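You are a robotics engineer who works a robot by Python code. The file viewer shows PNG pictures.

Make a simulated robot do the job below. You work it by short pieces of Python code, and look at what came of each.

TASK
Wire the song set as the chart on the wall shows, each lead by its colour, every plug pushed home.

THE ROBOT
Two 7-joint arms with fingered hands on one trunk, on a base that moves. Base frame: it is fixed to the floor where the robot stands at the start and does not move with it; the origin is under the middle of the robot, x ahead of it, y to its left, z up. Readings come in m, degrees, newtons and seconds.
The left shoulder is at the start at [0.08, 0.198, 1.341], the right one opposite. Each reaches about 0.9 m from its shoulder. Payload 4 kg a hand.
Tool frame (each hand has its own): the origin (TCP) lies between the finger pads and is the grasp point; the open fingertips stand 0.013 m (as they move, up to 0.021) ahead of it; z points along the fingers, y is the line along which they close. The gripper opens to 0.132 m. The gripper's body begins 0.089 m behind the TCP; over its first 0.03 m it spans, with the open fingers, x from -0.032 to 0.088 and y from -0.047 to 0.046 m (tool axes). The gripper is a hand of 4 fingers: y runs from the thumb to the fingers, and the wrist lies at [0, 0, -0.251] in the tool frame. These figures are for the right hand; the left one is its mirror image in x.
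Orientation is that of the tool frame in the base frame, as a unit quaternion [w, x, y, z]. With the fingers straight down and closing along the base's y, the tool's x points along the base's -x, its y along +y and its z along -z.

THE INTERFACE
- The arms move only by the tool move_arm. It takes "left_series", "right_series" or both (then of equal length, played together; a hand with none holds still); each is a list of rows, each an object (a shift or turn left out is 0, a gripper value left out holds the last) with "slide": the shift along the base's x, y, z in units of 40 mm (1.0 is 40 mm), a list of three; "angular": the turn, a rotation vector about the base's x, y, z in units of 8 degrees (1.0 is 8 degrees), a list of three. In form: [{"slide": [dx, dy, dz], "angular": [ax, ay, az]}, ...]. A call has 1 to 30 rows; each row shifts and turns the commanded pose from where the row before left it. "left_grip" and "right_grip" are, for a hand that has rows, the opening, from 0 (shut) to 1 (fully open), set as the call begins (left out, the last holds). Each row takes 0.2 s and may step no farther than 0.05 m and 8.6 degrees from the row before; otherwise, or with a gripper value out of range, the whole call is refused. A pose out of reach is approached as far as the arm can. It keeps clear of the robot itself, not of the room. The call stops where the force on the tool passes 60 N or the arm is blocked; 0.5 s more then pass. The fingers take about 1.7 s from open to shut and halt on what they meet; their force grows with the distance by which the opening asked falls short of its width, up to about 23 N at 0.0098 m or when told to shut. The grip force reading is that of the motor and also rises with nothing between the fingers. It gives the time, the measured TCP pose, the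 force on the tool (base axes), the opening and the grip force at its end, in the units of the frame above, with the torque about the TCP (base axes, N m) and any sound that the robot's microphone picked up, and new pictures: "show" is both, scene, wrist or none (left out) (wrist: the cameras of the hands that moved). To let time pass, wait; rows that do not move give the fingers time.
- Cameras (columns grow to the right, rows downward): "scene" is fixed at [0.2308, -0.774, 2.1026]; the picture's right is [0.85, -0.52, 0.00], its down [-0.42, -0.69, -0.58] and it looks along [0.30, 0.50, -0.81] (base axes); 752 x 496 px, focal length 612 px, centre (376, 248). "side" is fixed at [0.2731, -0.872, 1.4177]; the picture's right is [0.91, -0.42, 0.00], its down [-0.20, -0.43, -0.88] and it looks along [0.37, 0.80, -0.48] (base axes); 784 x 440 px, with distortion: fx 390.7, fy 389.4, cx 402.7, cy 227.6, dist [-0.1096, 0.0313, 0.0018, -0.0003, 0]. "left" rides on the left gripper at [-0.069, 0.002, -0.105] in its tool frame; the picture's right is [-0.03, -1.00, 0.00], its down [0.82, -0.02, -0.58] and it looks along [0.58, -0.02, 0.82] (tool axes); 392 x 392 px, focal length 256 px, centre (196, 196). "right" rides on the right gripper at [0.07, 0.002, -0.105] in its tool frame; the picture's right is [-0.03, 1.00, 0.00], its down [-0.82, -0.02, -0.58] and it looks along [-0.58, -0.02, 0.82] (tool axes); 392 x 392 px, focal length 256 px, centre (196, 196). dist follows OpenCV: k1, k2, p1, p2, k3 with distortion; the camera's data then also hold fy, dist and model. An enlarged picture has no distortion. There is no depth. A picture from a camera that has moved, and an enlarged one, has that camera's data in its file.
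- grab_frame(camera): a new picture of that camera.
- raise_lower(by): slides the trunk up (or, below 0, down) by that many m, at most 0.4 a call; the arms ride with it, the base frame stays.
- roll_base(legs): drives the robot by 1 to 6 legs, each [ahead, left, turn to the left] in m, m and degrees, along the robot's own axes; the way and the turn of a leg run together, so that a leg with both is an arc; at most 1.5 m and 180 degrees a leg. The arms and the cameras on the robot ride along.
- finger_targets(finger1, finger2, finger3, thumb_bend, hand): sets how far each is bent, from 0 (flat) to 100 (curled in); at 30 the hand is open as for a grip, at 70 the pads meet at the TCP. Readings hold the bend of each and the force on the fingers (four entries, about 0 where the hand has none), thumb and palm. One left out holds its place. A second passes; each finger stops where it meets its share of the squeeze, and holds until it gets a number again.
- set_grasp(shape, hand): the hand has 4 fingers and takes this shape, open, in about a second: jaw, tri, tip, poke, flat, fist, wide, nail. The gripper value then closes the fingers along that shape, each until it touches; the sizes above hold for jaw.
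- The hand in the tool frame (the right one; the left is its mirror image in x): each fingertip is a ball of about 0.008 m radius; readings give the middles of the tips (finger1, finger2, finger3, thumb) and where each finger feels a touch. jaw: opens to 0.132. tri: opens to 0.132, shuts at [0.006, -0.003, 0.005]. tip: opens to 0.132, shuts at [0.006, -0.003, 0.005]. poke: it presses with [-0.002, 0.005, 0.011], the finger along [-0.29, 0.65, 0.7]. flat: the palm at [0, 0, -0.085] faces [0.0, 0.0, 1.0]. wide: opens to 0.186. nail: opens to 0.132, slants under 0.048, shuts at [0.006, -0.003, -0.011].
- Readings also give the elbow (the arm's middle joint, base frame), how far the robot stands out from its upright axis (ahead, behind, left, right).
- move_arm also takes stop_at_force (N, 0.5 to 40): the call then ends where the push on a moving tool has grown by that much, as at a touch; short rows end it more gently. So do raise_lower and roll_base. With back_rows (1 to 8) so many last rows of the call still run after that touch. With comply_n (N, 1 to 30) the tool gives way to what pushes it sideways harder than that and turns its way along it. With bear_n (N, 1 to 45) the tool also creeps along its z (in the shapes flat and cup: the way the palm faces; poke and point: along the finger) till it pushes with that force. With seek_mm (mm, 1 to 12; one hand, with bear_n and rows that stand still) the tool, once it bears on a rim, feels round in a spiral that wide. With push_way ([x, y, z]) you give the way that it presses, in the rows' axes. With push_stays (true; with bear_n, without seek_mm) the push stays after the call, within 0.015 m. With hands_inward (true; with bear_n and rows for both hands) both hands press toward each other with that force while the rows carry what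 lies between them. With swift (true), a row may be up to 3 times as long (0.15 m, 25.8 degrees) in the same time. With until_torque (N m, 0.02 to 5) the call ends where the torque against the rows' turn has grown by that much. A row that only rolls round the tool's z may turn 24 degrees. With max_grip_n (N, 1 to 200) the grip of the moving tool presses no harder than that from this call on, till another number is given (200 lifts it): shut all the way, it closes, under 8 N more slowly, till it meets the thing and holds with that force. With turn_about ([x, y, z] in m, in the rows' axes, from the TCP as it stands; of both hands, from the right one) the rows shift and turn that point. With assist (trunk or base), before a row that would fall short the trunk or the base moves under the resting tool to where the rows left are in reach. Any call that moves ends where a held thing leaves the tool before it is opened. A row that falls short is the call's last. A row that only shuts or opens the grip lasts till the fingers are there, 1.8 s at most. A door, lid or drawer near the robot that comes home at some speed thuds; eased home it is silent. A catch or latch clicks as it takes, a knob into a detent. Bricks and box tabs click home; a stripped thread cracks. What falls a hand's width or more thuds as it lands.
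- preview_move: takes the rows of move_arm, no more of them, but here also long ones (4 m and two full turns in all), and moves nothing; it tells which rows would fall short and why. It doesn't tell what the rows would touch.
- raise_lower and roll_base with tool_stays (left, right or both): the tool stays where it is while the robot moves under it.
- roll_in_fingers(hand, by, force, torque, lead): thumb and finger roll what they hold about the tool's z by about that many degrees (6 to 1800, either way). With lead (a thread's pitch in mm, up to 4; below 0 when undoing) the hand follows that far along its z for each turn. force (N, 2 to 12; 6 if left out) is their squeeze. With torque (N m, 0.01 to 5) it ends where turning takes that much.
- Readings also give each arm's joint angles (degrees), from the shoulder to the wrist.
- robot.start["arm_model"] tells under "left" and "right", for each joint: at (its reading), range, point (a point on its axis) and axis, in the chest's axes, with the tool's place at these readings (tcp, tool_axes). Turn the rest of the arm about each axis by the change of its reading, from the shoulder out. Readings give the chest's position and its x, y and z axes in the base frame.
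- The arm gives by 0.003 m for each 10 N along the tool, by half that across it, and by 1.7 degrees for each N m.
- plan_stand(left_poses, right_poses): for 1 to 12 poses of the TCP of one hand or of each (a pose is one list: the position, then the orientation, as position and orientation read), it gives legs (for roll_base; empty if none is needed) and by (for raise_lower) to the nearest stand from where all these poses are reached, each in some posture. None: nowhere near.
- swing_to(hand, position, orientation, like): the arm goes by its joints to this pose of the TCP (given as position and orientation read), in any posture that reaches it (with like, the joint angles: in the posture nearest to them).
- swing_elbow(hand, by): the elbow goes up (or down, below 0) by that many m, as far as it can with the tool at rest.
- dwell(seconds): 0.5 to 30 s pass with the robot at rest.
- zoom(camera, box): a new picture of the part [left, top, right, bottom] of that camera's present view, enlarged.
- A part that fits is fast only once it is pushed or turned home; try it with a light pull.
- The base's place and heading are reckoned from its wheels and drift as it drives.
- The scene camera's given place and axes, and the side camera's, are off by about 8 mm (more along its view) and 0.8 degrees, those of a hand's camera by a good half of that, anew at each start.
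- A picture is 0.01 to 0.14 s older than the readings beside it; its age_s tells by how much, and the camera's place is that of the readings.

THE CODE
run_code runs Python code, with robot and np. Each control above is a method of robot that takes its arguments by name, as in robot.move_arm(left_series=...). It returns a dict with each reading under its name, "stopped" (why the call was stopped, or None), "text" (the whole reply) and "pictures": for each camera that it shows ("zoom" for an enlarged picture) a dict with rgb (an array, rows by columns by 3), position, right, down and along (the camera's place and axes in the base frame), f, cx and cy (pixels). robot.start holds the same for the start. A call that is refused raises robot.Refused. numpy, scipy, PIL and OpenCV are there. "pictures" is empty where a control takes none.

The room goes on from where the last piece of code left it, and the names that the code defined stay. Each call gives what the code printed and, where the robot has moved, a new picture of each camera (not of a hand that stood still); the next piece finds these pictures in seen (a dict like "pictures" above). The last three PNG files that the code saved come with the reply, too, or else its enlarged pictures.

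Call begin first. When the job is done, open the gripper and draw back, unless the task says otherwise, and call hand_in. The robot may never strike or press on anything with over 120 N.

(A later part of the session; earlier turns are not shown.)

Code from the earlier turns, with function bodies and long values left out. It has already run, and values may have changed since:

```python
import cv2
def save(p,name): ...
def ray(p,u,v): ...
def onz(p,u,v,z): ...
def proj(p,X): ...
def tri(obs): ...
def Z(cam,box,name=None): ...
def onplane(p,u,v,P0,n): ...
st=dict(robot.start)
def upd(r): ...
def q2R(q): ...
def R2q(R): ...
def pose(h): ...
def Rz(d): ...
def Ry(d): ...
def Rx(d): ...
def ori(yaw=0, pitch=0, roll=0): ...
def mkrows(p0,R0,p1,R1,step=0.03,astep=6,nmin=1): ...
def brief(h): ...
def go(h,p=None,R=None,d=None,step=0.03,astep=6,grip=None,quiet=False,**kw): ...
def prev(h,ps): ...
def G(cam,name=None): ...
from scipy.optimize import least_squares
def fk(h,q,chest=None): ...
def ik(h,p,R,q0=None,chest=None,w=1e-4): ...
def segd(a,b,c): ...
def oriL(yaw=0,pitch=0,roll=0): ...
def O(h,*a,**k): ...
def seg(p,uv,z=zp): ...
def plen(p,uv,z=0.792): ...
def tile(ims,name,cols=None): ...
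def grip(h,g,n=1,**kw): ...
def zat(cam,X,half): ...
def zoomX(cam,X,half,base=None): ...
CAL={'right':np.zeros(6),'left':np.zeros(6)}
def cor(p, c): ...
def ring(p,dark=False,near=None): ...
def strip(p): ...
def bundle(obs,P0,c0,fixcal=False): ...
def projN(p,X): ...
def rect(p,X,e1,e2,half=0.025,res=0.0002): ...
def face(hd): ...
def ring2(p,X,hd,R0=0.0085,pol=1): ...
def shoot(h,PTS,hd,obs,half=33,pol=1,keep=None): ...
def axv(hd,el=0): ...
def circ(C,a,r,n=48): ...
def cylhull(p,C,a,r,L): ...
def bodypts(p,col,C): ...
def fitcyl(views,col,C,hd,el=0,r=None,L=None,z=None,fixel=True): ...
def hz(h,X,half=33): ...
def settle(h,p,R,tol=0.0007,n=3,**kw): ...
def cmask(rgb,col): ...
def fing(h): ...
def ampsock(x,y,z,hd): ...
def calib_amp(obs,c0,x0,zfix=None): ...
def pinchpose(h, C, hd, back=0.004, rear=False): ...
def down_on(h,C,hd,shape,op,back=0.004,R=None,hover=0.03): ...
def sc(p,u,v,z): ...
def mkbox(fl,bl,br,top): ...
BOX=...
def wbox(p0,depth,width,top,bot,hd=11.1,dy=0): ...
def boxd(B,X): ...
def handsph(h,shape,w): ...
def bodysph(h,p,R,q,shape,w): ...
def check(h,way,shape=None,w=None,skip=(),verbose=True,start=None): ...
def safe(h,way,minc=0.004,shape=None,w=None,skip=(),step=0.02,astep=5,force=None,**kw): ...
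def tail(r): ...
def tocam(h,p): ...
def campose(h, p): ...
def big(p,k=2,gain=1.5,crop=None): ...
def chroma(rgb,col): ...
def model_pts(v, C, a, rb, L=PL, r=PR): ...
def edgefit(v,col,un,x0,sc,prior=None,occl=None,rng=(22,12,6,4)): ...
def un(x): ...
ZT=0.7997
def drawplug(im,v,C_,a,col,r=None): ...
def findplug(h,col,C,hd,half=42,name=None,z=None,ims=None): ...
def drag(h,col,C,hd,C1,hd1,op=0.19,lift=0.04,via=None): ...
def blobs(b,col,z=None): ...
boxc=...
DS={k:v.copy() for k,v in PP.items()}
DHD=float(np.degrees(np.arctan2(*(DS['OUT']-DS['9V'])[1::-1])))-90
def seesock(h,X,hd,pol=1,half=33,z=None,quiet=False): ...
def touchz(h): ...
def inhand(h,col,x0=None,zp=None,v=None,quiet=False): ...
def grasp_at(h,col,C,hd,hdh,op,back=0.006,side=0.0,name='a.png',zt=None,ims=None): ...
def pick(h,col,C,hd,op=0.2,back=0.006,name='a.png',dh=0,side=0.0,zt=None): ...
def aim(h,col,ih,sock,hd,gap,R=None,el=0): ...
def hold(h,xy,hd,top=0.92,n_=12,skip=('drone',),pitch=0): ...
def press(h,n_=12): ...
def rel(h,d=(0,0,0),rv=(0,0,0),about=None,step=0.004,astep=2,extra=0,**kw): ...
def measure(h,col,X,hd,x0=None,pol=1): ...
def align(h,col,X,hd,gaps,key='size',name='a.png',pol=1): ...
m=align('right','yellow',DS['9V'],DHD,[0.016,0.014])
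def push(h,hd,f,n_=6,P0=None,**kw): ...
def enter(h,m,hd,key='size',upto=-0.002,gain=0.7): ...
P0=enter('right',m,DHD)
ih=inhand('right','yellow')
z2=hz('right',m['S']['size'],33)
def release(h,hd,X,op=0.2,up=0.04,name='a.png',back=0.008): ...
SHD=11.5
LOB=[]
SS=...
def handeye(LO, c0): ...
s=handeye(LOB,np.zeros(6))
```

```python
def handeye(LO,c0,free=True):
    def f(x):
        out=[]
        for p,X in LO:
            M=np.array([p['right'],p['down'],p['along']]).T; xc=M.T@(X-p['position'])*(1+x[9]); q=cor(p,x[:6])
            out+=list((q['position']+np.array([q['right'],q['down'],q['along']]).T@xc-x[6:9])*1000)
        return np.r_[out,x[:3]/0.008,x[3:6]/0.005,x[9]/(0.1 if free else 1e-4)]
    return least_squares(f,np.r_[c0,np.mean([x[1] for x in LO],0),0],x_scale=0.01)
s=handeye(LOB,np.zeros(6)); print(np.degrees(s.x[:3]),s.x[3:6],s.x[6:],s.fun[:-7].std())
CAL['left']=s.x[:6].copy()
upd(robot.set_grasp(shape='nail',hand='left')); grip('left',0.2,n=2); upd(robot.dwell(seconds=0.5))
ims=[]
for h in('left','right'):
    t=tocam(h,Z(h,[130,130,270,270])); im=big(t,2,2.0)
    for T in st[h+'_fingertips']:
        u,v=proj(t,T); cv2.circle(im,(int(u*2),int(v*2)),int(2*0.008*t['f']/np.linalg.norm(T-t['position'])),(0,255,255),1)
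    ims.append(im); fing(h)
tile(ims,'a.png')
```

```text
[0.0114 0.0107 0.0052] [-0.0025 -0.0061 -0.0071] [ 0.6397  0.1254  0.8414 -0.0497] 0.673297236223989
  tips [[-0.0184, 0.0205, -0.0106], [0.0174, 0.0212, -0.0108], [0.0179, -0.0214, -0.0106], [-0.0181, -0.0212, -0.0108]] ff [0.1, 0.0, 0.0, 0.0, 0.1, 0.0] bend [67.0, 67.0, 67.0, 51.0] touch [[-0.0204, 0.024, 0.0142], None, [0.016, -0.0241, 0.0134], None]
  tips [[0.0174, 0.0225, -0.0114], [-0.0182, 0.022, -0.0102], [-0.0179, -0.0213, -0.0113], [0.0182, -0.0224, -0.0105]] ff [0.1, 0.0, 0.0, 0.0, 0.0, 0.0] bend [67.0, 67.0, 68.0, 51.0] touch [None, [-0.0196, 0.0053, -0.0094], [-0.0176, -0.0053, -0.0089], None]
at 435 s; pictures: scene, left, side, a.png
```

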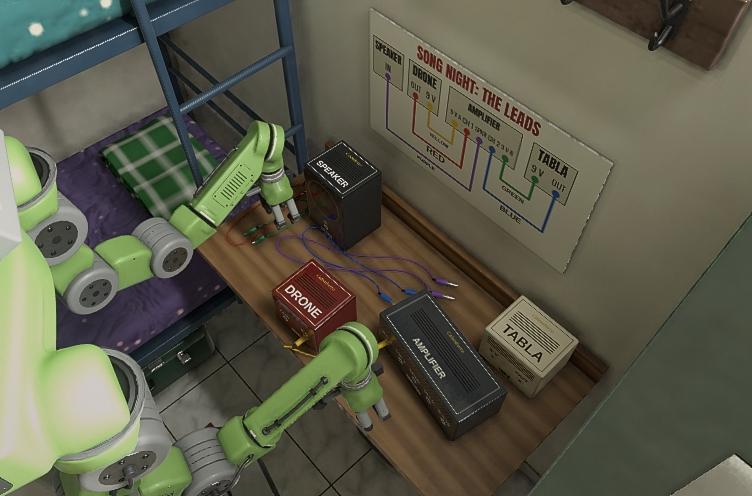

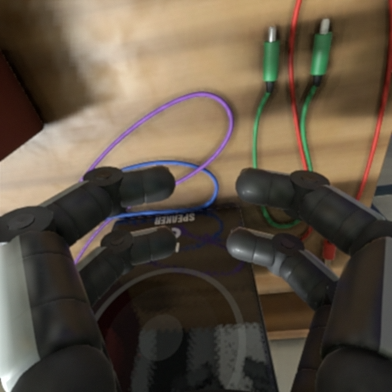

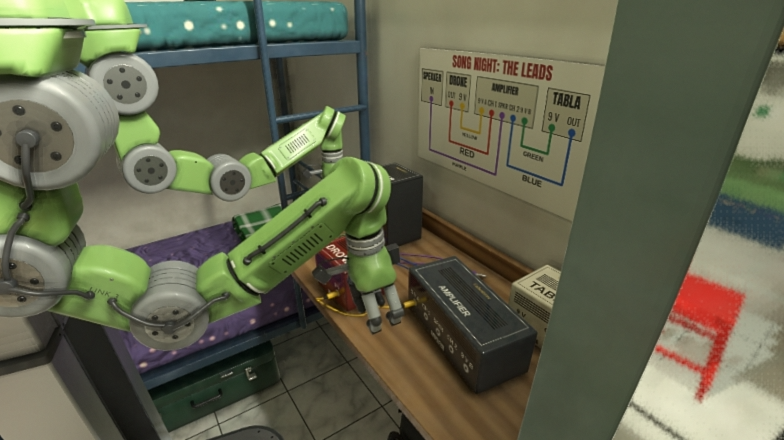

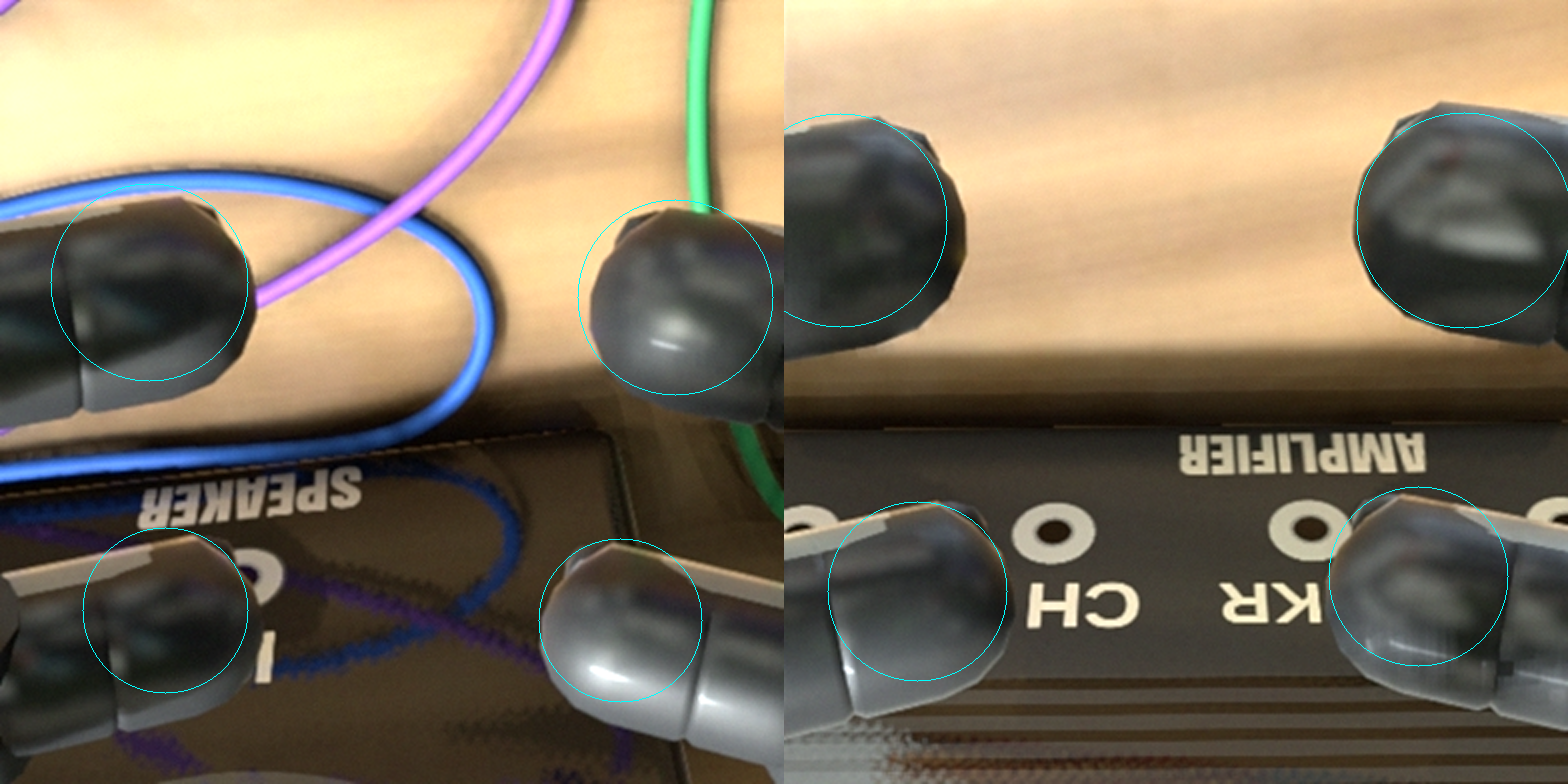

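```python
SS=s.x[6:9].copy(); RING={'amp':0.00865,'drone':0.00875,'spk':0.00865*(1+s.x[9])}
upd(robot.set_grasp(shape='jaw',hand='left')); grip('left',0.18)
if safe('left',[([0.44,0.15,0.95],oriL(14))]):
    r=upd(robot.roll_base(legs=[[0.10,0.09,0]])); print(r['stopped'],st['robot x, y, heading'],st['left_position'],st['right_position'])
    if safe('left',[([0.60,0.30,0.95],oriL(14)),([0.66,0.305,0.93],oriL(14))]):
        b=cor(G('left'),CAL['left']); rl=blobs(b,'red'); 
        for uv in [(100,200)]: pass
        im=big(b,2,1.2); cv2.polylines(im,[np.round(np.c_[projN(b,boxc(BOX['spk'],0.80))]*2).astype(np.int32)],True,(0,255,255),1); tile([im],'a.png')
```

```text
clear {} ik 0.0 [ 21. -23.  71.  68. 113. 156.  16.]
left t=440.4 p=[0.4429 0.1494 0.9475] z=[-0.004  0.002 -1.   ] x=[ 0.971  0.24  -0.004] F=[1.6, -0.3, -0.7] w=0.0244 g=0.1 stop=None err 3.9 mm 0.3 deg
None [0.1078, -0.0931, -0.1] [0.5442, 0.2369, 0.9473] [0.5483, -0.2936, 0.9602]
clear {'spk': (0.022, 'hand', 0, 0.4)} ik 0.0 [ 23.  12.  56.  34. 135. 126.  36.]
left t=445.1 p=[0.6615 0.3061 0.9272] z=[-0.003 -0.004 -1.   ] x=[ 0.97   0.244 -0.004] F=[0.5, 0.2, 0.2] w=0.0244 g=0.1 stop=None err 3.4 mm 0.4 deg
red [0.6391 0.2862 0.8067] -173 114
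red [0.6912 0.2834 0.8067] 96 77
red [0.6933 0.3221 0.8067] -164 358
at 445 s; pictures: scene, right, left, side, a.png
```

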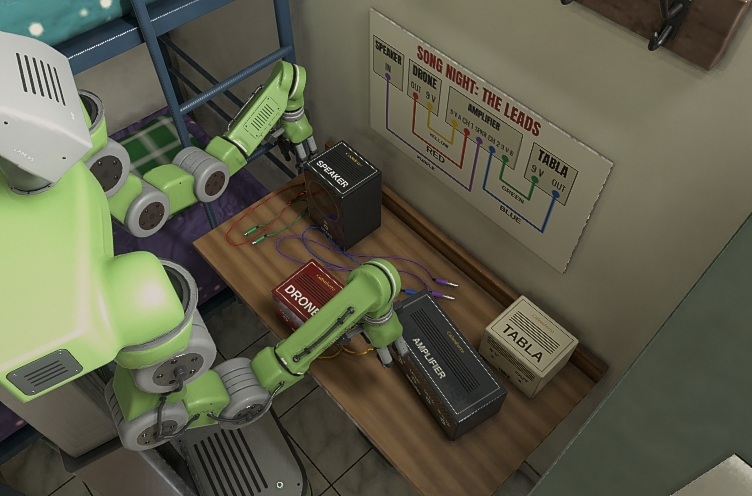

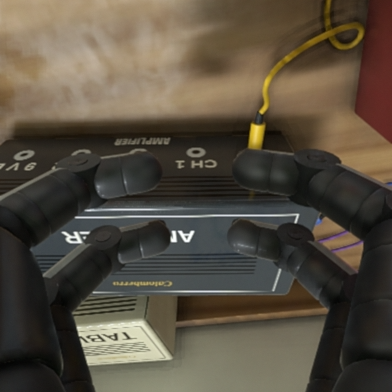

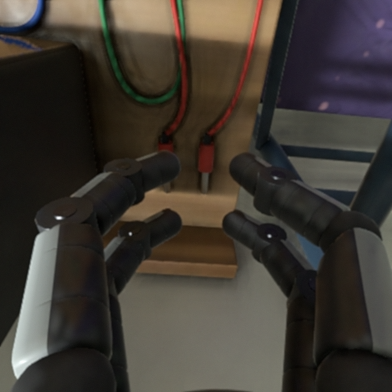

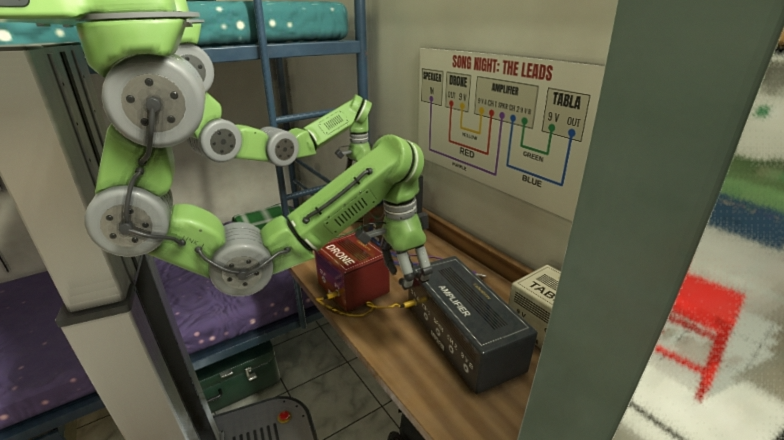

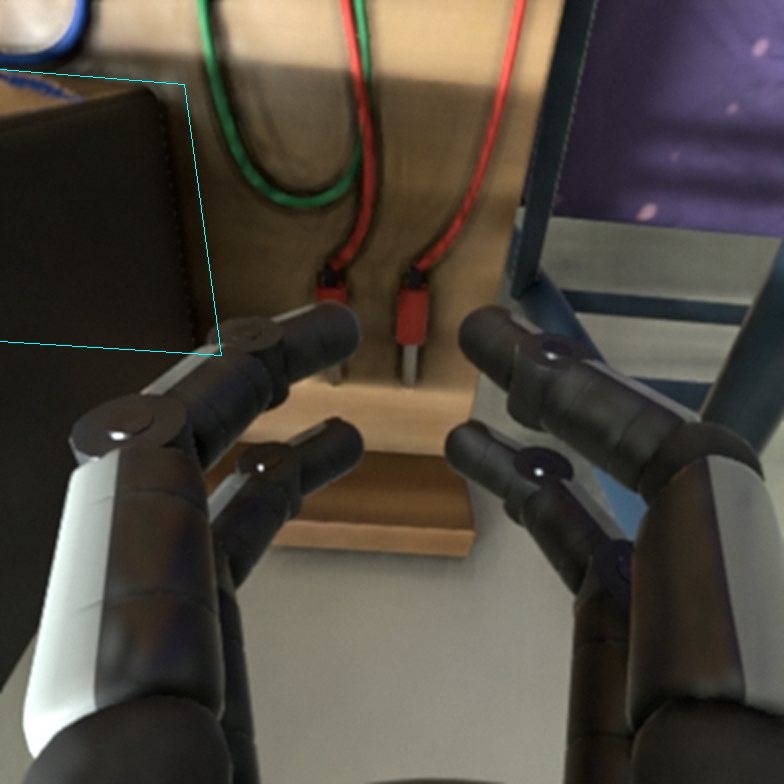

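```python
print(onz(b,75,43,0.803),onz(b,99,175,0.803),[onz(b,*uv,0.80) for uv in[(283,0),(255,125),(236,210)]],onz(b,200,226,0.80))
BOX['spk'].update(c=SS[:2]+axv(SHD)[:2]*0.065,d=0.13,w=0.15,hd=SHD)
grip('left',0.45,n=2); upd(robot.dwell(seconds=0.5)); ims=[]
f1=findplug('left','red',[0.70,0.284],14,ims=ims,half=30); f2=findplug('left','red',[0.693,0.322],14,ims=ims,half=30)
def topview(p,C,hd=0,half=0.08,z=0.802,res=0.0004,marks=()):
    # seen from above, heading hd pointing up
    im=np.clip(rect(p,np.r_[C[0],C[1],z],axv(hd-90),-axv(hd),half,res)*1.4,0,255).astype(np.uint8).copy(); N=im.shape[0]//2
    for X,r_ in marks:
        d=np.array(X[:2])-np.array(C[:2]); cv2.circle(im,(int(N+d@axv(hd-90)[:2]/res),int(N-d@axv(hd)[:2]/res)),int(r_/res),(0,255,255),1)
    return im
def tipmarks(C,hd,hdh,op,back=0.006,side=0,rear=False):
    pin_=np.array([C[0],C[1],0])-back*axv(hd)+side*axv(hdh+90); w=op*0.132/2+0.008; out=[]
    for k in((0,0.036) if rear else (0,-0.036)):
        for s_ in(-1,1): out+=[(pin_+k*axv(hdh)+s_*w*axv(hdh+90),0.006),(pin_+k*axv(hdh)+s_*(w+0.02)*axv(hdh+90),0.002)]
    return out
v=hz('left',[0.68,0.30,0.80],80)
tile(ims+[topview(v,f1['C'],14,marks=tipmarks(f1['C'],f1['hd'],f1['hd']-8,0.24))],'a.png')
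```

```text
[0.6283 0.1955 0.803 ] [0.7445 0.2211 0.803 ] [array([0.5596, 0.34  , 0.8   ]), array([0.6514, 0.3576, 0.8   ]), array([0.7511, 0.3767, 0.8   ])] [0.7863 0.3433 0.8   ]
red C [0.7008 0.2848 0.8067] hd 13.7 rms 0.117
red C [0.6915 0.3229 0.8067] hd 13.8 rms 0.134
at 447 s; pictures: scene, left, side, a.png
```

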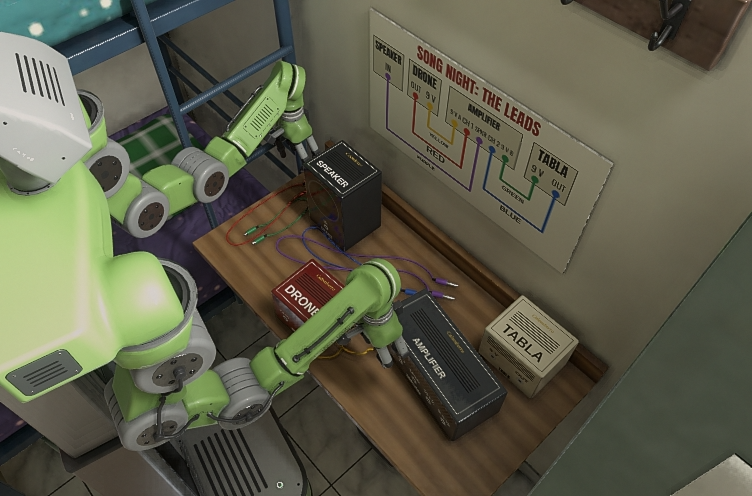

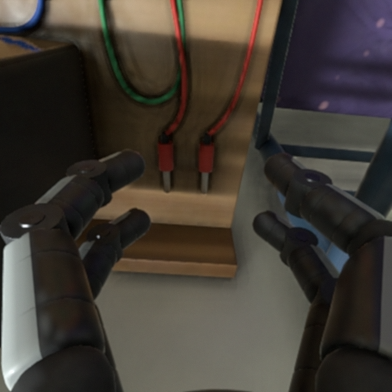

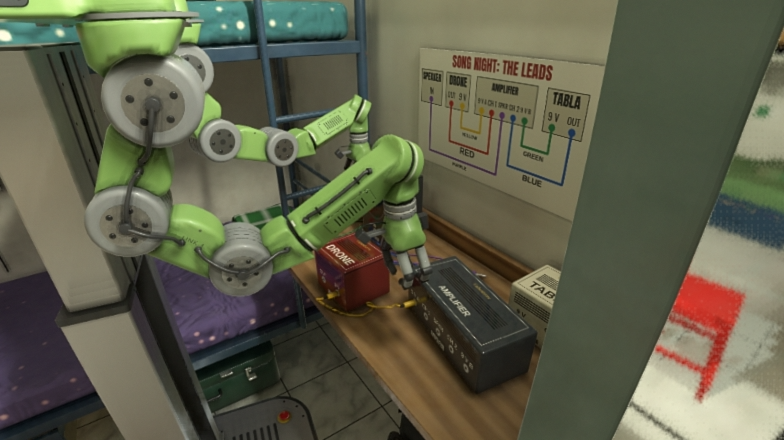

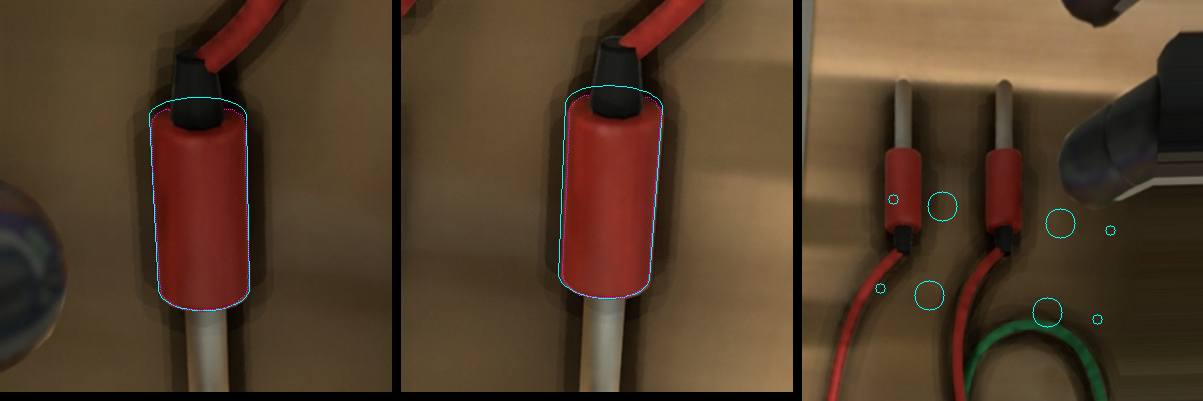

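```python
BOX['rail']=wbox([0.786,0.343],0.03,0.92,0.84,0.8,dy=-0.42); BOX['wall']=wbox([0.803,0.346],0.1,3,2.5,0)
def drag(h,col,C,hd,C1,hd1,op=0.17,lift=0.05,rear=False,side=0.0):
    b_=-0.036 if rear else 0.002
    C=np.array([C[0],C[1],ZT])+side*axv(hd+90); R=O(h,hd); t0=pinchpose(h,C,hd,b_); t0[2]=ZT+0.014
    t1=pinchpose(h,np.array([C1[0],C1[1],ZT]),hd1,b_); t1[2]=ZT+0.0155
    c,e=check(h,[(t0+[0,0,0.03],R),(t0,R),(t1,O(h,hd1)),(t1+[0,0,lift],O(h,hd1))],'jaw',op*0.132,skip=('table',))
    if c<0.003 or e>0.002: print('NO'); return False
    down_on(h,C,hd,'jaw',op,back=b_)
    grip(h,0,n=8,bear_n=3,max_grip_n=7); print(brief(h)); fing(h)
    t1[2]=pose(h)[0][2]+0.001
    go(h,t1,O(h,hd1),step=0.008,astep=4); fing(h)
    grip(h,op+0.02,max_grip_n=200); go(h,d=[0,0,lift],step=0.015); return True
grip('left',0.165,n=2)
r=upd(robot.raise_lower(by=-0.0)) if False else None
C1=f1['C']+axv(14)*0.026
t=pinchpose('left',C1,14,-0.036); t[2]=0.815
print(check('left',[(t+[-0.03,0,0.05],oriL(14)),(t,oriL(14))],'jaw',0.022,skip=('table',))); prev('left',[(t+[-0.03,0,0.05],oriL(14)),(t,oriL(14))])
```

```text
clear {'spk': (0.014, 'hand', 1, 1.0), 'rail': (0.019, 'hand', 1, 1.0), 'wall': (0.011, 'hand', 1, 1.0)} ik 0.0016 [ 19.  64. -12.  19. 156.  84.  61.]
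(0.011, 0.0016452938939199393)
every row is in reach
left fingertips at the last pose, as now bent (base frame): [[0.732, 0.273, 0.81], [0.766, 0.282, 0.811], [0.758, 0.317, 0.811], [0.722, 0.309, 0.811]]
at 448 s; pictures: scene, left, side
```

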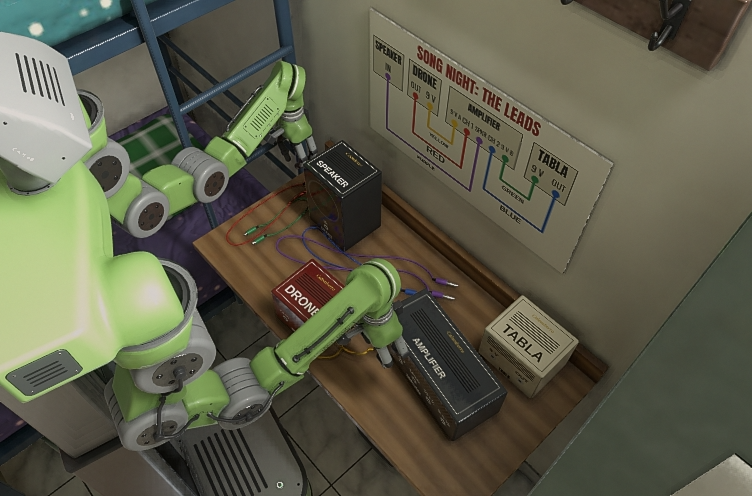

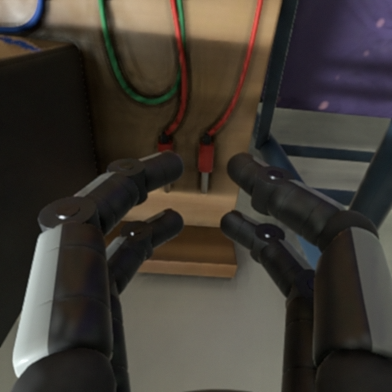

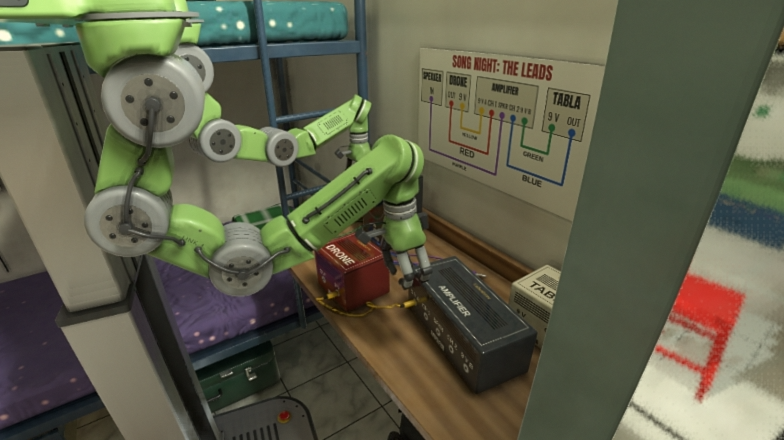

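```python
safe('left',[([0.63,0.29,0.90],oriL(14))])
r=upd(robot.roll_base(legs=[[0.045,0,0]])); print(r['stopped'],st['robot x, y, heading'],st['left_position'],st['right_position'])
safe('left',[([0.68,0.281,0.87],oriL(14))])
f1=findplug('left','red',f1['C'],14,name='a.png',half=36)
C1=f1['C']+axv(14)*0.026
if drag('left','red',f1['C'],13,C1,13,op=0.165,rear=True,side=-0.001,lift=0.06):
    safe('left',[([0.665,0.31,0.90],oriL(12))]); grip('left',0.45,n=2); upd(robot.dwell(seconds=0.5)); ims=[]
    f1=findplug('left','red',C1,14,ims=ims,half=34); f2=findplug('left','red',f2['C'],14,ims=ims,half=34)
    v=hz('left',[0.68,0.31,0.80],100)
    tile(ims+[topview(v,f2['C'],14,marks=tipmarks(f2['C'],f2['hd'],f2['hd']-9,0.23))],'a.png')
```

```text
clear {'spk': (0.032, 'hand', 0, 1.0)} ik 0.0 [ 23.   7.  44.  55. 130. 134.  31.]
left t=449.5 p=[0.63   0.2896 0.9009] z=[ 0.005  0.007 -1.   ] x=[0.97  0.244 0.007] F=[0.3, 0.1, 0.1] w=0.0217 g=0.0 stop=None err 1.0 mm 0.5 deg
None [0.1566, -0.0916, -0.3] [0.6788, 0.2892, 0.8986] [0.5969, -0.2942, 0.9583]
clear {'spk': (0.013, 'hand', 0, 1.0)} ik 0.0 [ 22.   7.  41.  55. 134. 129.  36.]
left t=451.9 p=[0.6767 0.2817 0.8714] z=[ 0.001  0.006 -1.   ] x=[0.971 0.238 0.003] F=[0.9, 0.2, -0.4] w=0.0217 g=0.0 stop=None err 3.7 mm 0.4 deg
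red C [0.7026 0.2831 0.8067] hd 14.0 rms 0.085
clear {'spk': (0.01, 'hand', 0, 1.0), 'rail': (0.019, 'hand', 2, 1.0), 'wall': (0.01, 'hand', 3, 1.0)} ik 0.0 [ 21.  29.  25.  43. 139. 119.  42.]
left t=457.4 p=[0.7183 0.2863 0.8174] z=[ 0.002 -0.004 -1.   ] x=[0.975 0.221 0.002] F=[-0.8, 0.1, 0.3] w=0.0217 g=0.1 stop=None
  tips [[-0.0185, 0.0189, 0.0053], [0.0173, 0.0193, 0.0044], [0.0175, -0.0198, 0.0049], [-0.0192, -0.0188, 0.005]] ff [0.0, 0.0, 0.1, 0.0, 0.0, 0.1] bend [64.0, 64.0, 64.0, 64.0] touch [[-0.0204, 0.024, 0.0142], None, [0.016, -0.0241, 0.0134], None]
left t=460.7 p=[0.7218 0.2866 0.8167] z=[ 0.006 -0.001 -1.   ] x=[0.975 0.221 0.006] F=[1.6, 0.0, 4.4] w=0.0062 g=6.9 stop=None
  tips [[-0.0183, 0.014, 0.0046], [0.0182, 0.0042, 0.0035], [0.0177, -0.005, 0.004], [-0.0184, -0.0113, 0.0051]] ff [5.8, 4.7, 4.8, 0.1, 6.2, 0.0] bend [67.0, 71.0, 71.0, 68.0] touch [[-0.0188, 0.0086, 0.0066], [0.0168, 0.0008, 0.0092], [0.0191, -0.0031, 0.0097], [-0.0181, -0.005, 0.0062]]
left t=461.9 p=[0.7426 0.2934 0.817 ] z=[-0.008 -0.001 -1.   ] x=[ 0.973  0.232 -0.008] F=[-1.9, -1.2, 3.6] w=0.0061 g=6.8 stop=None err 2.8 mm 0.6 deg
  tips [[-0.0183, 0.014, 0.0046], [0.0182, 0.0042, 0.0035], [0.0177, -0.005, 0.004], [-0.0184, -0.0113, 0.0051]] ff [5.4, 5.8, 4.7, 0.0, 5.6, 0.1] bend [67.0, 71.0, 71.0, 68.0] touch [[-0.0189, 0.0082, 0.0072], [0.0168, 0.0021, 0.0103], [0.0196, -0.0027, 0.0097], [-0.0188, -0.005, 0.0064]]
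left t=465.7 p=[0.7434 0.2936 0.8769] z=[-0.006 -0.001 -1.   ] x=[ 0.973  0.23  -0.006] F=[-0.3, -0.7, 0.5] w=0.0233 g=0.1 stop=None err 1.1 mm 0.0 deg
clear {'spk': (0.019, 'hand', 0, 0.2), 'wall': (0.026, 'hand', 0, 0.2)} ik 0.0 [ 26.   7.  43.  57. 129. 136.  25.]
left t=467.1 p=[0.6632 0.3106 0.9005] z=[ 0.002  0.002 -1.   ] x=[0.979 0.205 0.002] F=[0.0, 0.3, 0.1] w=0.0233 g=0.1 stop=None err 2.0 mm 0.2 deg
red C [0.7243 0.2915 0.8067] hd 13.8 rms 0.109
red C [0.6934 0.3227 0.8067] hd 13.9 rms 0.146
at 469 s; pictures: scene, right, left, side, a.png
```

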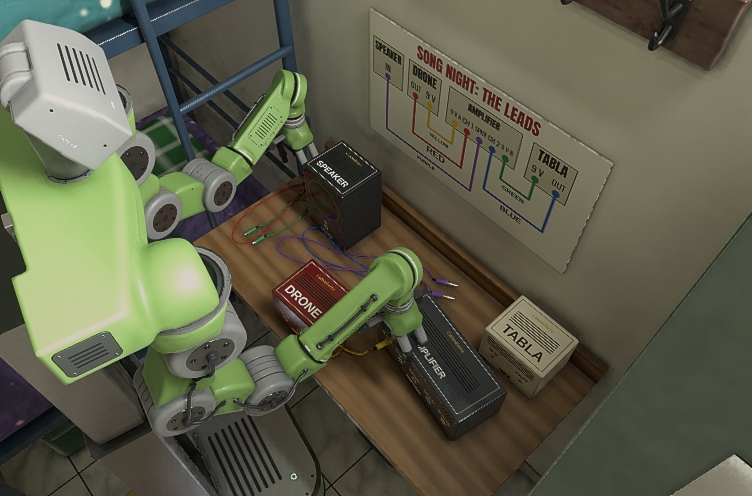

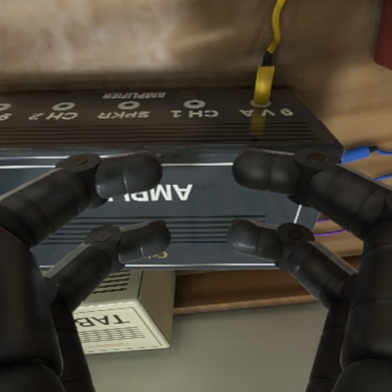

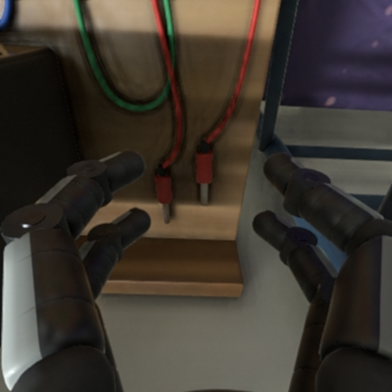

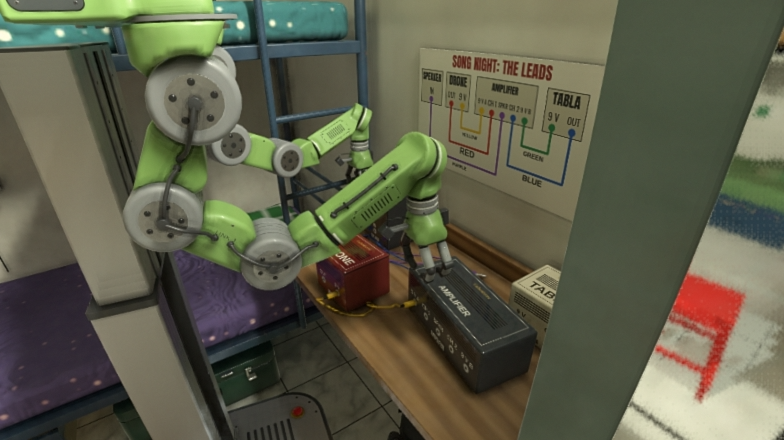

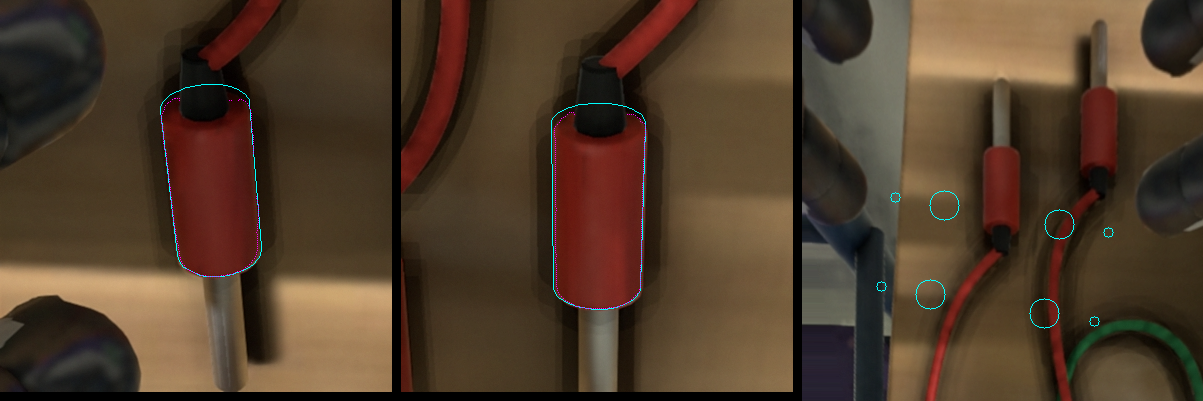

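```python
grip('left',0.165,n=2)
C1=f1['C']+axv(14-90)*0.0125
if drag('left','red',f1['C'],13,C1,16,op=0.165,rear=True,side=-0.0,lift=0.06):
    safe('left',[([0.70,0.305,0.89],oriL(12)),([0.665,0.315,0.90],oriL(12))],minc=0.002); grip('left',0.4,n=2); upd(robot.dwell(seconds=0.5)); ims=[]
    f1=findplug('left','red',C1,14,ims=ims,half=34); f2=findplug('left','red',f2['C'],14,ims=ims,half=34)
    v=hz('left',[0.68,0.31,0.80],100)
    tile(ims+[topview(v,f2['C'],14,marks=tipmarks(f2['C'],f2['hd'],f2['hd']-9,0.22))],'a.png')
```

```text
clear {'spk': (0.003, 'hand', 3, 1.0), 'rail': (0.019, 'hand', 2, 1.0), 'wall': (0.012, 'hand', 2, 1.0)} ik 0.0 [ 20.  27.  26.  44. 139. 120.  46.]
left t=475.6 p=[0.7405 0.2951 0.8148] z=[-0.002 -0.002 -1.   ] x=[ 0.975  0.221 -0.002] F=[-0.3, 0.0, 1.1] w=0.0217 g=0.0 stop=None
  tips [[-0.0175, 0.0181, 0.0044], [0.0187, 0.0176, 0.0048], [0.0175, -0.0181, 0.0048], [-0.0197, -0.0195, 0.0059]] ff [0.0, 0.5, 0.1, 0.0, 0.0, 0.0] bend [64.0, 64.0, 64.0, 63.0] touch [None, [0.0211, 0.0166, 0.0156], None, None]
left t=478.5 p=[0.7409 0.2956 0.8173] z=[-0.002 -0.    -1.   ] x=[ 0.975  0.221 -0.002] F=[0.6, 0.1, 3.2] w=0.0057 g=6.7 stop=None
  tips [[-0.0174, 0.0116, 0.0047], [0.0184, 0.0041, 0.0041], [0.0182, -0.0059, 0.0037], [-0.0189, -0.0122, 0.0047]] ff [7.1, 4.4, 3.5, 0.0, 7.4, 0.0] bend [68.0, 72.0, 71.0, 67.0] touch [[-0.0191, 0.007, 0.0063], [0.0175, 0.0012, 0.0086], [0.0195, -0.0022, 0.0088], [-0.0189, -0.0075, 0.0063]]
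left t=479.4 p=[0.7445 0.2848 0.8162] z=[ 0.  0. -1.] x=[0.96  0.281 0.   ] F=[-1.1, 0.8, 2.7] w=0.0072 g=6.9 stop=None err 2.2 mm 0.3 deg
  tips [[-0.0174, 0.0116, 0.0047], [0.018, 0.0052, 0.004], [0.0184, -0.0056, 0.003], [-0.0189, -0.0122, 0.0047]] ff [7.6, 4.5, 5.3, 0.0, 7.9, 0.0] bend [68.0, 72.0, 71.0, 67.0] touch [[-0.0187, 0.0073, 0.006], [0.0178, 0.0016, 0.0093], [0.0178, -0.0029, 0.0096], [-0.0196, -0.0075, 0.0065]]
left t=482.4 p=[0.7452 0.2841 0.8759] z=[ 0.002  0.002 -1.   ] x=[0.961 0.277 0.002] F=[0.3, 0.5, 0.3] w=0.0253 g=0.1 stop=None err 1.7 mm 0.4 deg
clear {'spk': (0.012, 'hand', 0, 0.33), 'wall': (0.025, 'hand', 0, 0.33)} ik 0.0 [ 27.   9.  40.  59. 128. 137.  24.]
left t=485.0 p=[0.6623 0.3147 0.9   ] z=[-0.003  0.006 -1.   ] x=[ 0.979  0.203 -0.001] F=[-0.1, 0.4, -0.4] w=0.0253 g=0.1 stop=None err 2.7 mm 0.5 deg
red C [0.7256 0.2802 0.8067] hd 15.4 rms 0.067
red C [0.6926 0.321  0.8067] hd 13.7 rms 0.124
at 487 s; pictures: scene, left, side, a.png
```

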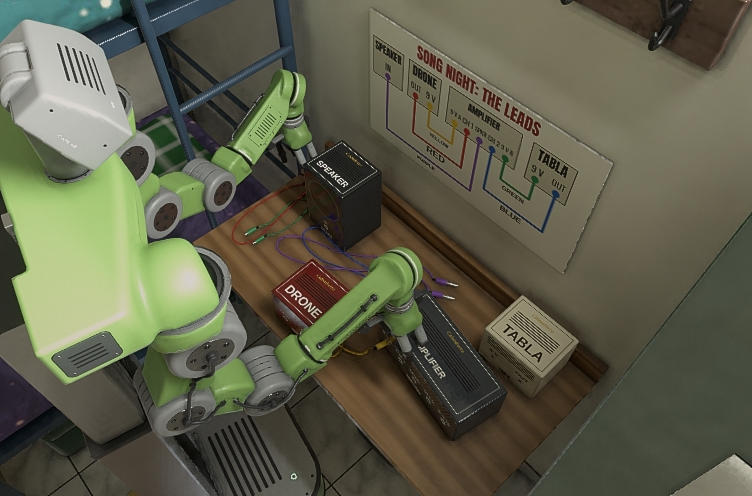

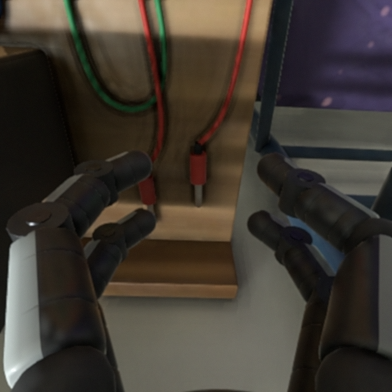

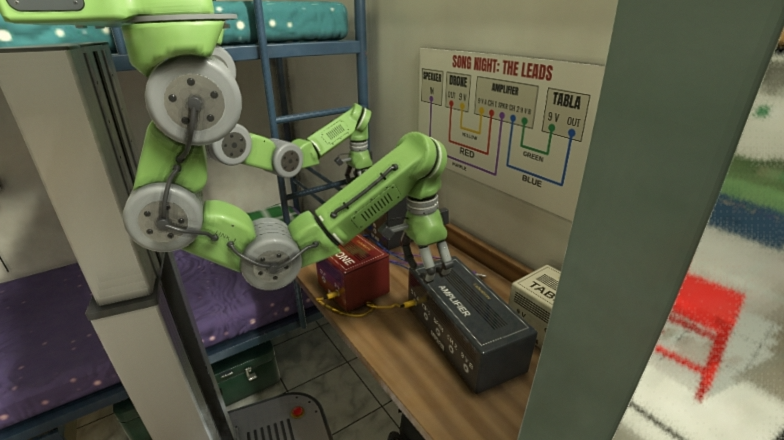

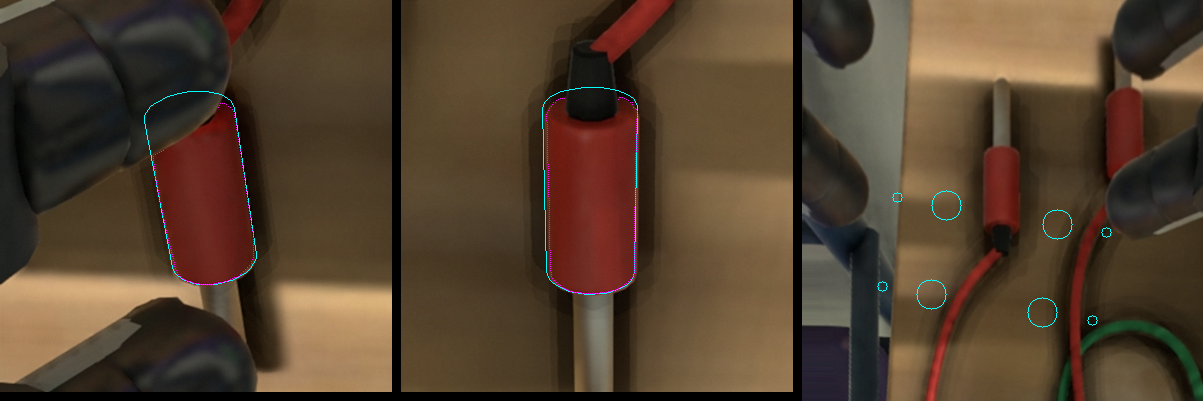

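```python
upd(robot.set_grasp(shape='nail',hand='left')); grip('left',0.225,n=2)
ih=pick('left','red',f2['C'],13.7,op=0.225,dh=-8)
```

```text
clear {'spk': (0.029, 'hand', 0, 0.33), 'ladder': (0.027, 'hand', 0, 1.0)} ik 0.0 [ 27.  12.  32.  46. 145. 109.  34.]
red C [0.6921 0.3214 0.8067] hd 13.6 rms 0.115
left t=496.4 p=[0.6675 0.3176 0.7967] z=[ 0.002 -0.002 -1.   ] x=[0.995 0.1   0.002] F=[-0.7, -0.5, 2.5] w=0.0317 g=0.0 stop=None
  tips [[-0.0181, 0.0225, -0.0112], [0.0176, 0.0218, -0.0105], [0.0183, -0.0227, -0.0114], [-0.0198, -0.023, -0.0114]] ff [0.8, 0.9, 0.6, 0.1, 0.1, 0.1] bend [66.0, 66.0, 66.0, 51.0] touch [[-0.0185, 0.0177, -0.0026], [0.0182, 0.0177, -0.0026], [0.0189, -0.0184, -0.0023], None]
  tips [[-0.0182, 0.0061, -0.01], [0.0183, 0.0135, -0.0118], [0.0184, -0.0122, -0.0108], [-0.0194, -0.008, -0.0096]] ff [0.3, 4.1, 3.8, 0.0, 0.0, 0.1] bend [75.0, 72.0, 72.0, 61.0] touch [None, [0.0165, 0.0093, -0.0096], [0.0192, -0.0069, -0.0109], None]
in hand y,s,z mm [ 0.7 10.7 -7.3] touch z -9.8 yaw/pitch [-17.4   1.2] rb 3.9 med 0.04 [21, 16, 17]
left t=501.6 p=[0.6676 0.3175 0.8159] z=[ 0.  0. -1.] x=[0.995 0.1   0.   ] F=[0.9, 0.0, -0.4] w=0.0022 g=13.7 stop=None
  tips [[-0.0182, 0.0061, -0.01], [0.0179, 0.0131, -0.0116], [0.0174, -0.0117, -0.012], [-0.0194, -0.008, -0.0096]] ff [0.0, 11.0, 10.5, 0.1, 0.0, 0.0] bend [75.0, 72.0, 73.0, 61.0] touch [None, [0.0165, 0.0086, -0.0107], [0.0195, -0.0061, -0.0114], None]
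in hand y,s,z mm [ 1.4 14.4 -4.5] touch z -10.7 yaw/pitch [-14.5  -1.7] rb 4.0 med 0.066 [21, 15, 15]
at 502 s; pictures: scene, left, side, a.png
```

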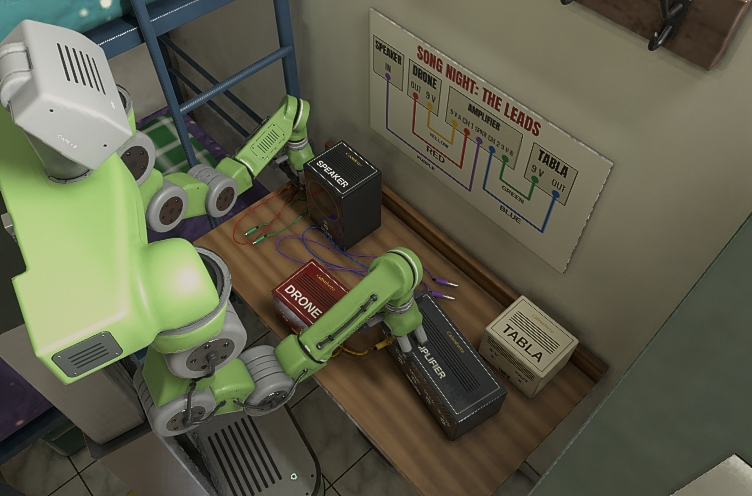

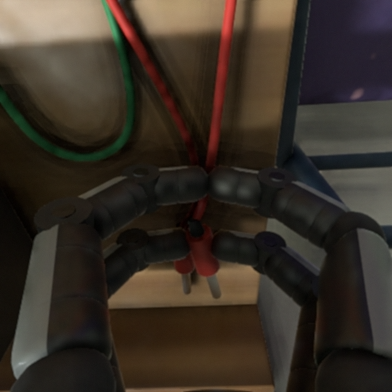

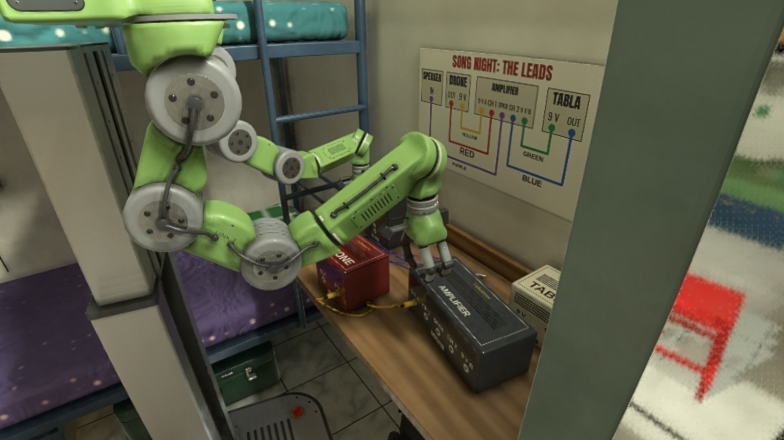

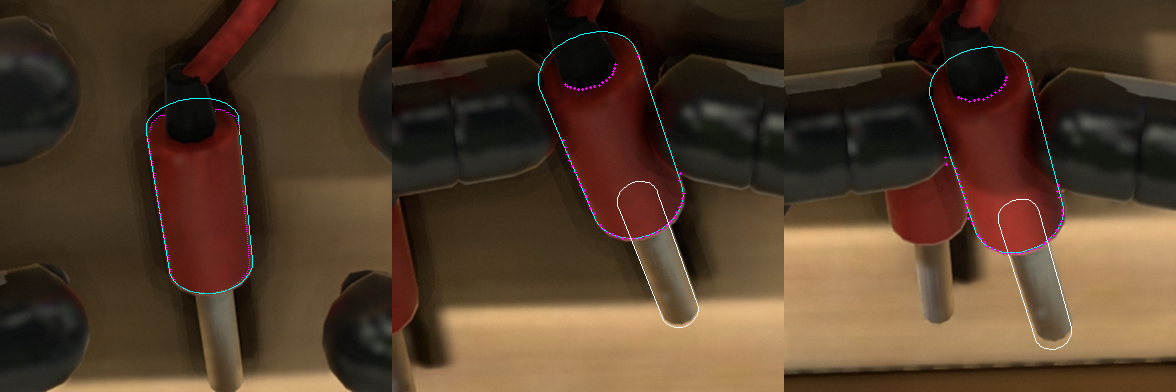

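```python
safe('left',[(pose('left')[0]+[-0.01,0,0.04],pose('left')[1])],step=0.008); upd(robot.dwell(seconds=3)); fing('left')
ih=inhand('left','red'); tile([ih['im'],big(Z('left',[120,90,280,300]),1,1.6)],'a.png')
```

```text
clear {'ladder': (0.034, 'hand', 0, 1.0)} ik 0.0 [ 27.  10.  32.  61. 134. 129.  23.]
left t=503.2 p=[0.658  0.3181 0.8568] z=[ 0.002  0.    -1.   ] x=[0.995 0.1   0.002] F=[0.3, -0.9, 0.1] w=0.0022 g=14.1 stop=None err 1.2 mm 0.1 deg
  tips [[-0.0182, 0.0061, -0.01], [0.0179, 0.0131, -0.0116], [0.0174, -0.0117, -0.012], [-0.0194, -0.008, -0.0096]] ff [0.0, 11.1, 10.4, 0.1, 0.1, 0.0] bend [75.0, 72.0, 73.0, 61.0] touch [None, [0.017, 0.0077, -0.0114], [0.0201, -0.0065, -0.0123], None]
in hand y,s,z mm [ 1.9 16.9 -2. ] touch z -11.4 yaw/pitch [-14.4  -3.7] rb 4.0 med 0.036 [21, 17, 16]
at 506 s; pictures: scene, left, side, a.png
```

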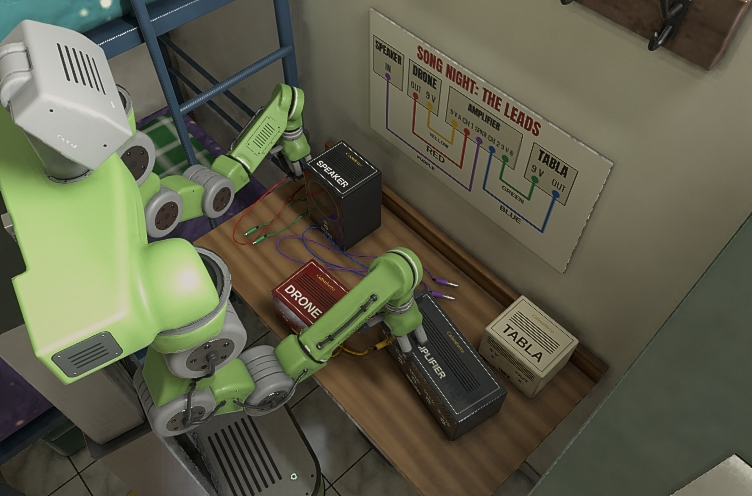

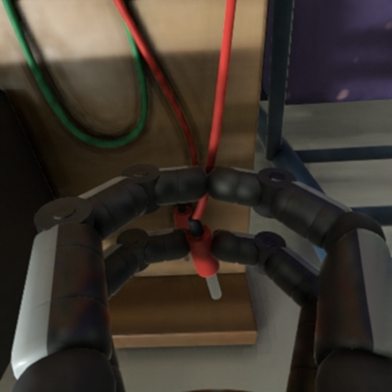

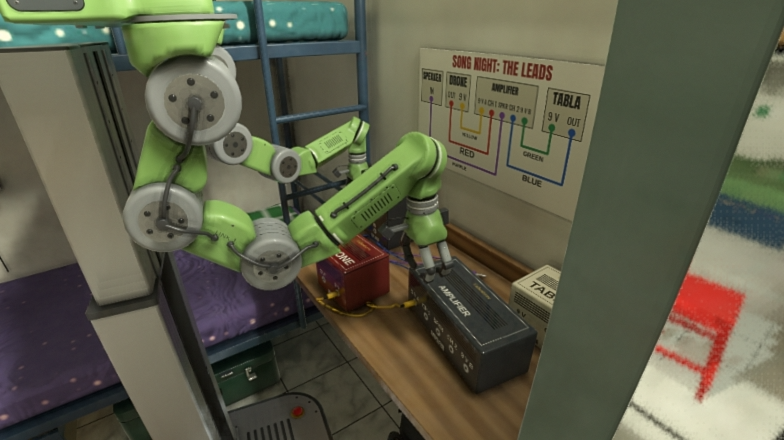

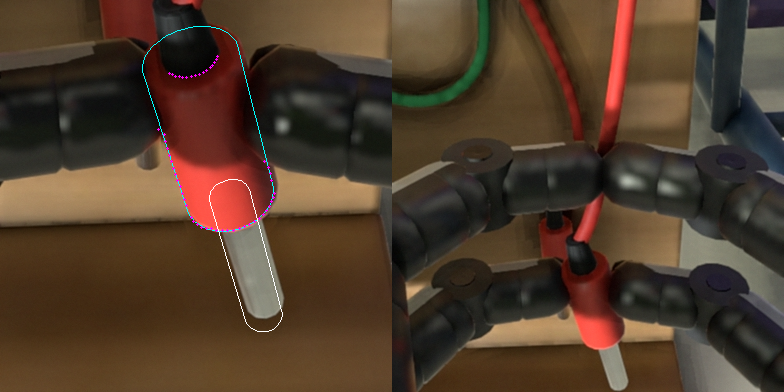

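```python
way=[([0.60,0.31,0.90],oriL(5)),([0.55,0.25,0.92],oriL(3))]
if safe('left',way,step=0.015):
    r=upd(robot.roll_base(legs=[[-0.09,-0.06,0]])); print(r['stopped'],st['robot x, y, heading'],st['left_position'],st['right_position']); fing('left')
    safe('left',[([0.43,0.09,0.88],oriL(0)),([0.44,0.08,0.83],oriL(0))],step=0.012)
```

```text
clear {'spk': (0.026, 'hand', 1, 0.6), 'ladder': (0.029, 'hand', 0, 1.0)} ik 0.0 [ 25. -27.  63.  78. 117. 151.   5.]
left t=509.9 p=[0.5492 0.2475 0.9211] z=[-0.     0.002 -1.   ] x=[0.999 0.05  0.   ] F=[0.0, 0.5, 0.0] w=0.0022 g=14.0 stop=None err 2.8 mm 0.2 deg
None [0.064, -0.1547, -0.3] [0.4599, 0.1857, 0.922] [0.503, -0.3566, 0.9597]
  tips [[-0.0182, 0.0061, -0.01], [0.0179, 0.0131, -0.0116], [0.0181, -0.0113, -0.0123], [-0.0194, -0.008, -0.0096]] ff [0.1, 11.0, 10.5, 0.1, 0.0, 0.0] bend [75.0, 72.0, 73.0, 61.0] touch [None, [0.0167, 0.0081, -0.0109], [0.0202, -0.0062, -0.011], None]
clear {'drone': (0.027, 'hand', 1, 1.0), 'table': (0.034, 'hand', 1, 1.0)} ik 0.0 [  8. -30.  44.  89. 133. 130.  36.]
left t=515.9 p=[0.4401 0.0794 0.8301] z=[ 0.002  0.004 -1.   ] x=[1.    0.004 0.002] F=[-0.5, 0.2, -0.1] w=0.0022 g=13.6 stop=None err 0.6 mm 0.3 deg
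at 516 s; pictures: scene, right, left, side
```

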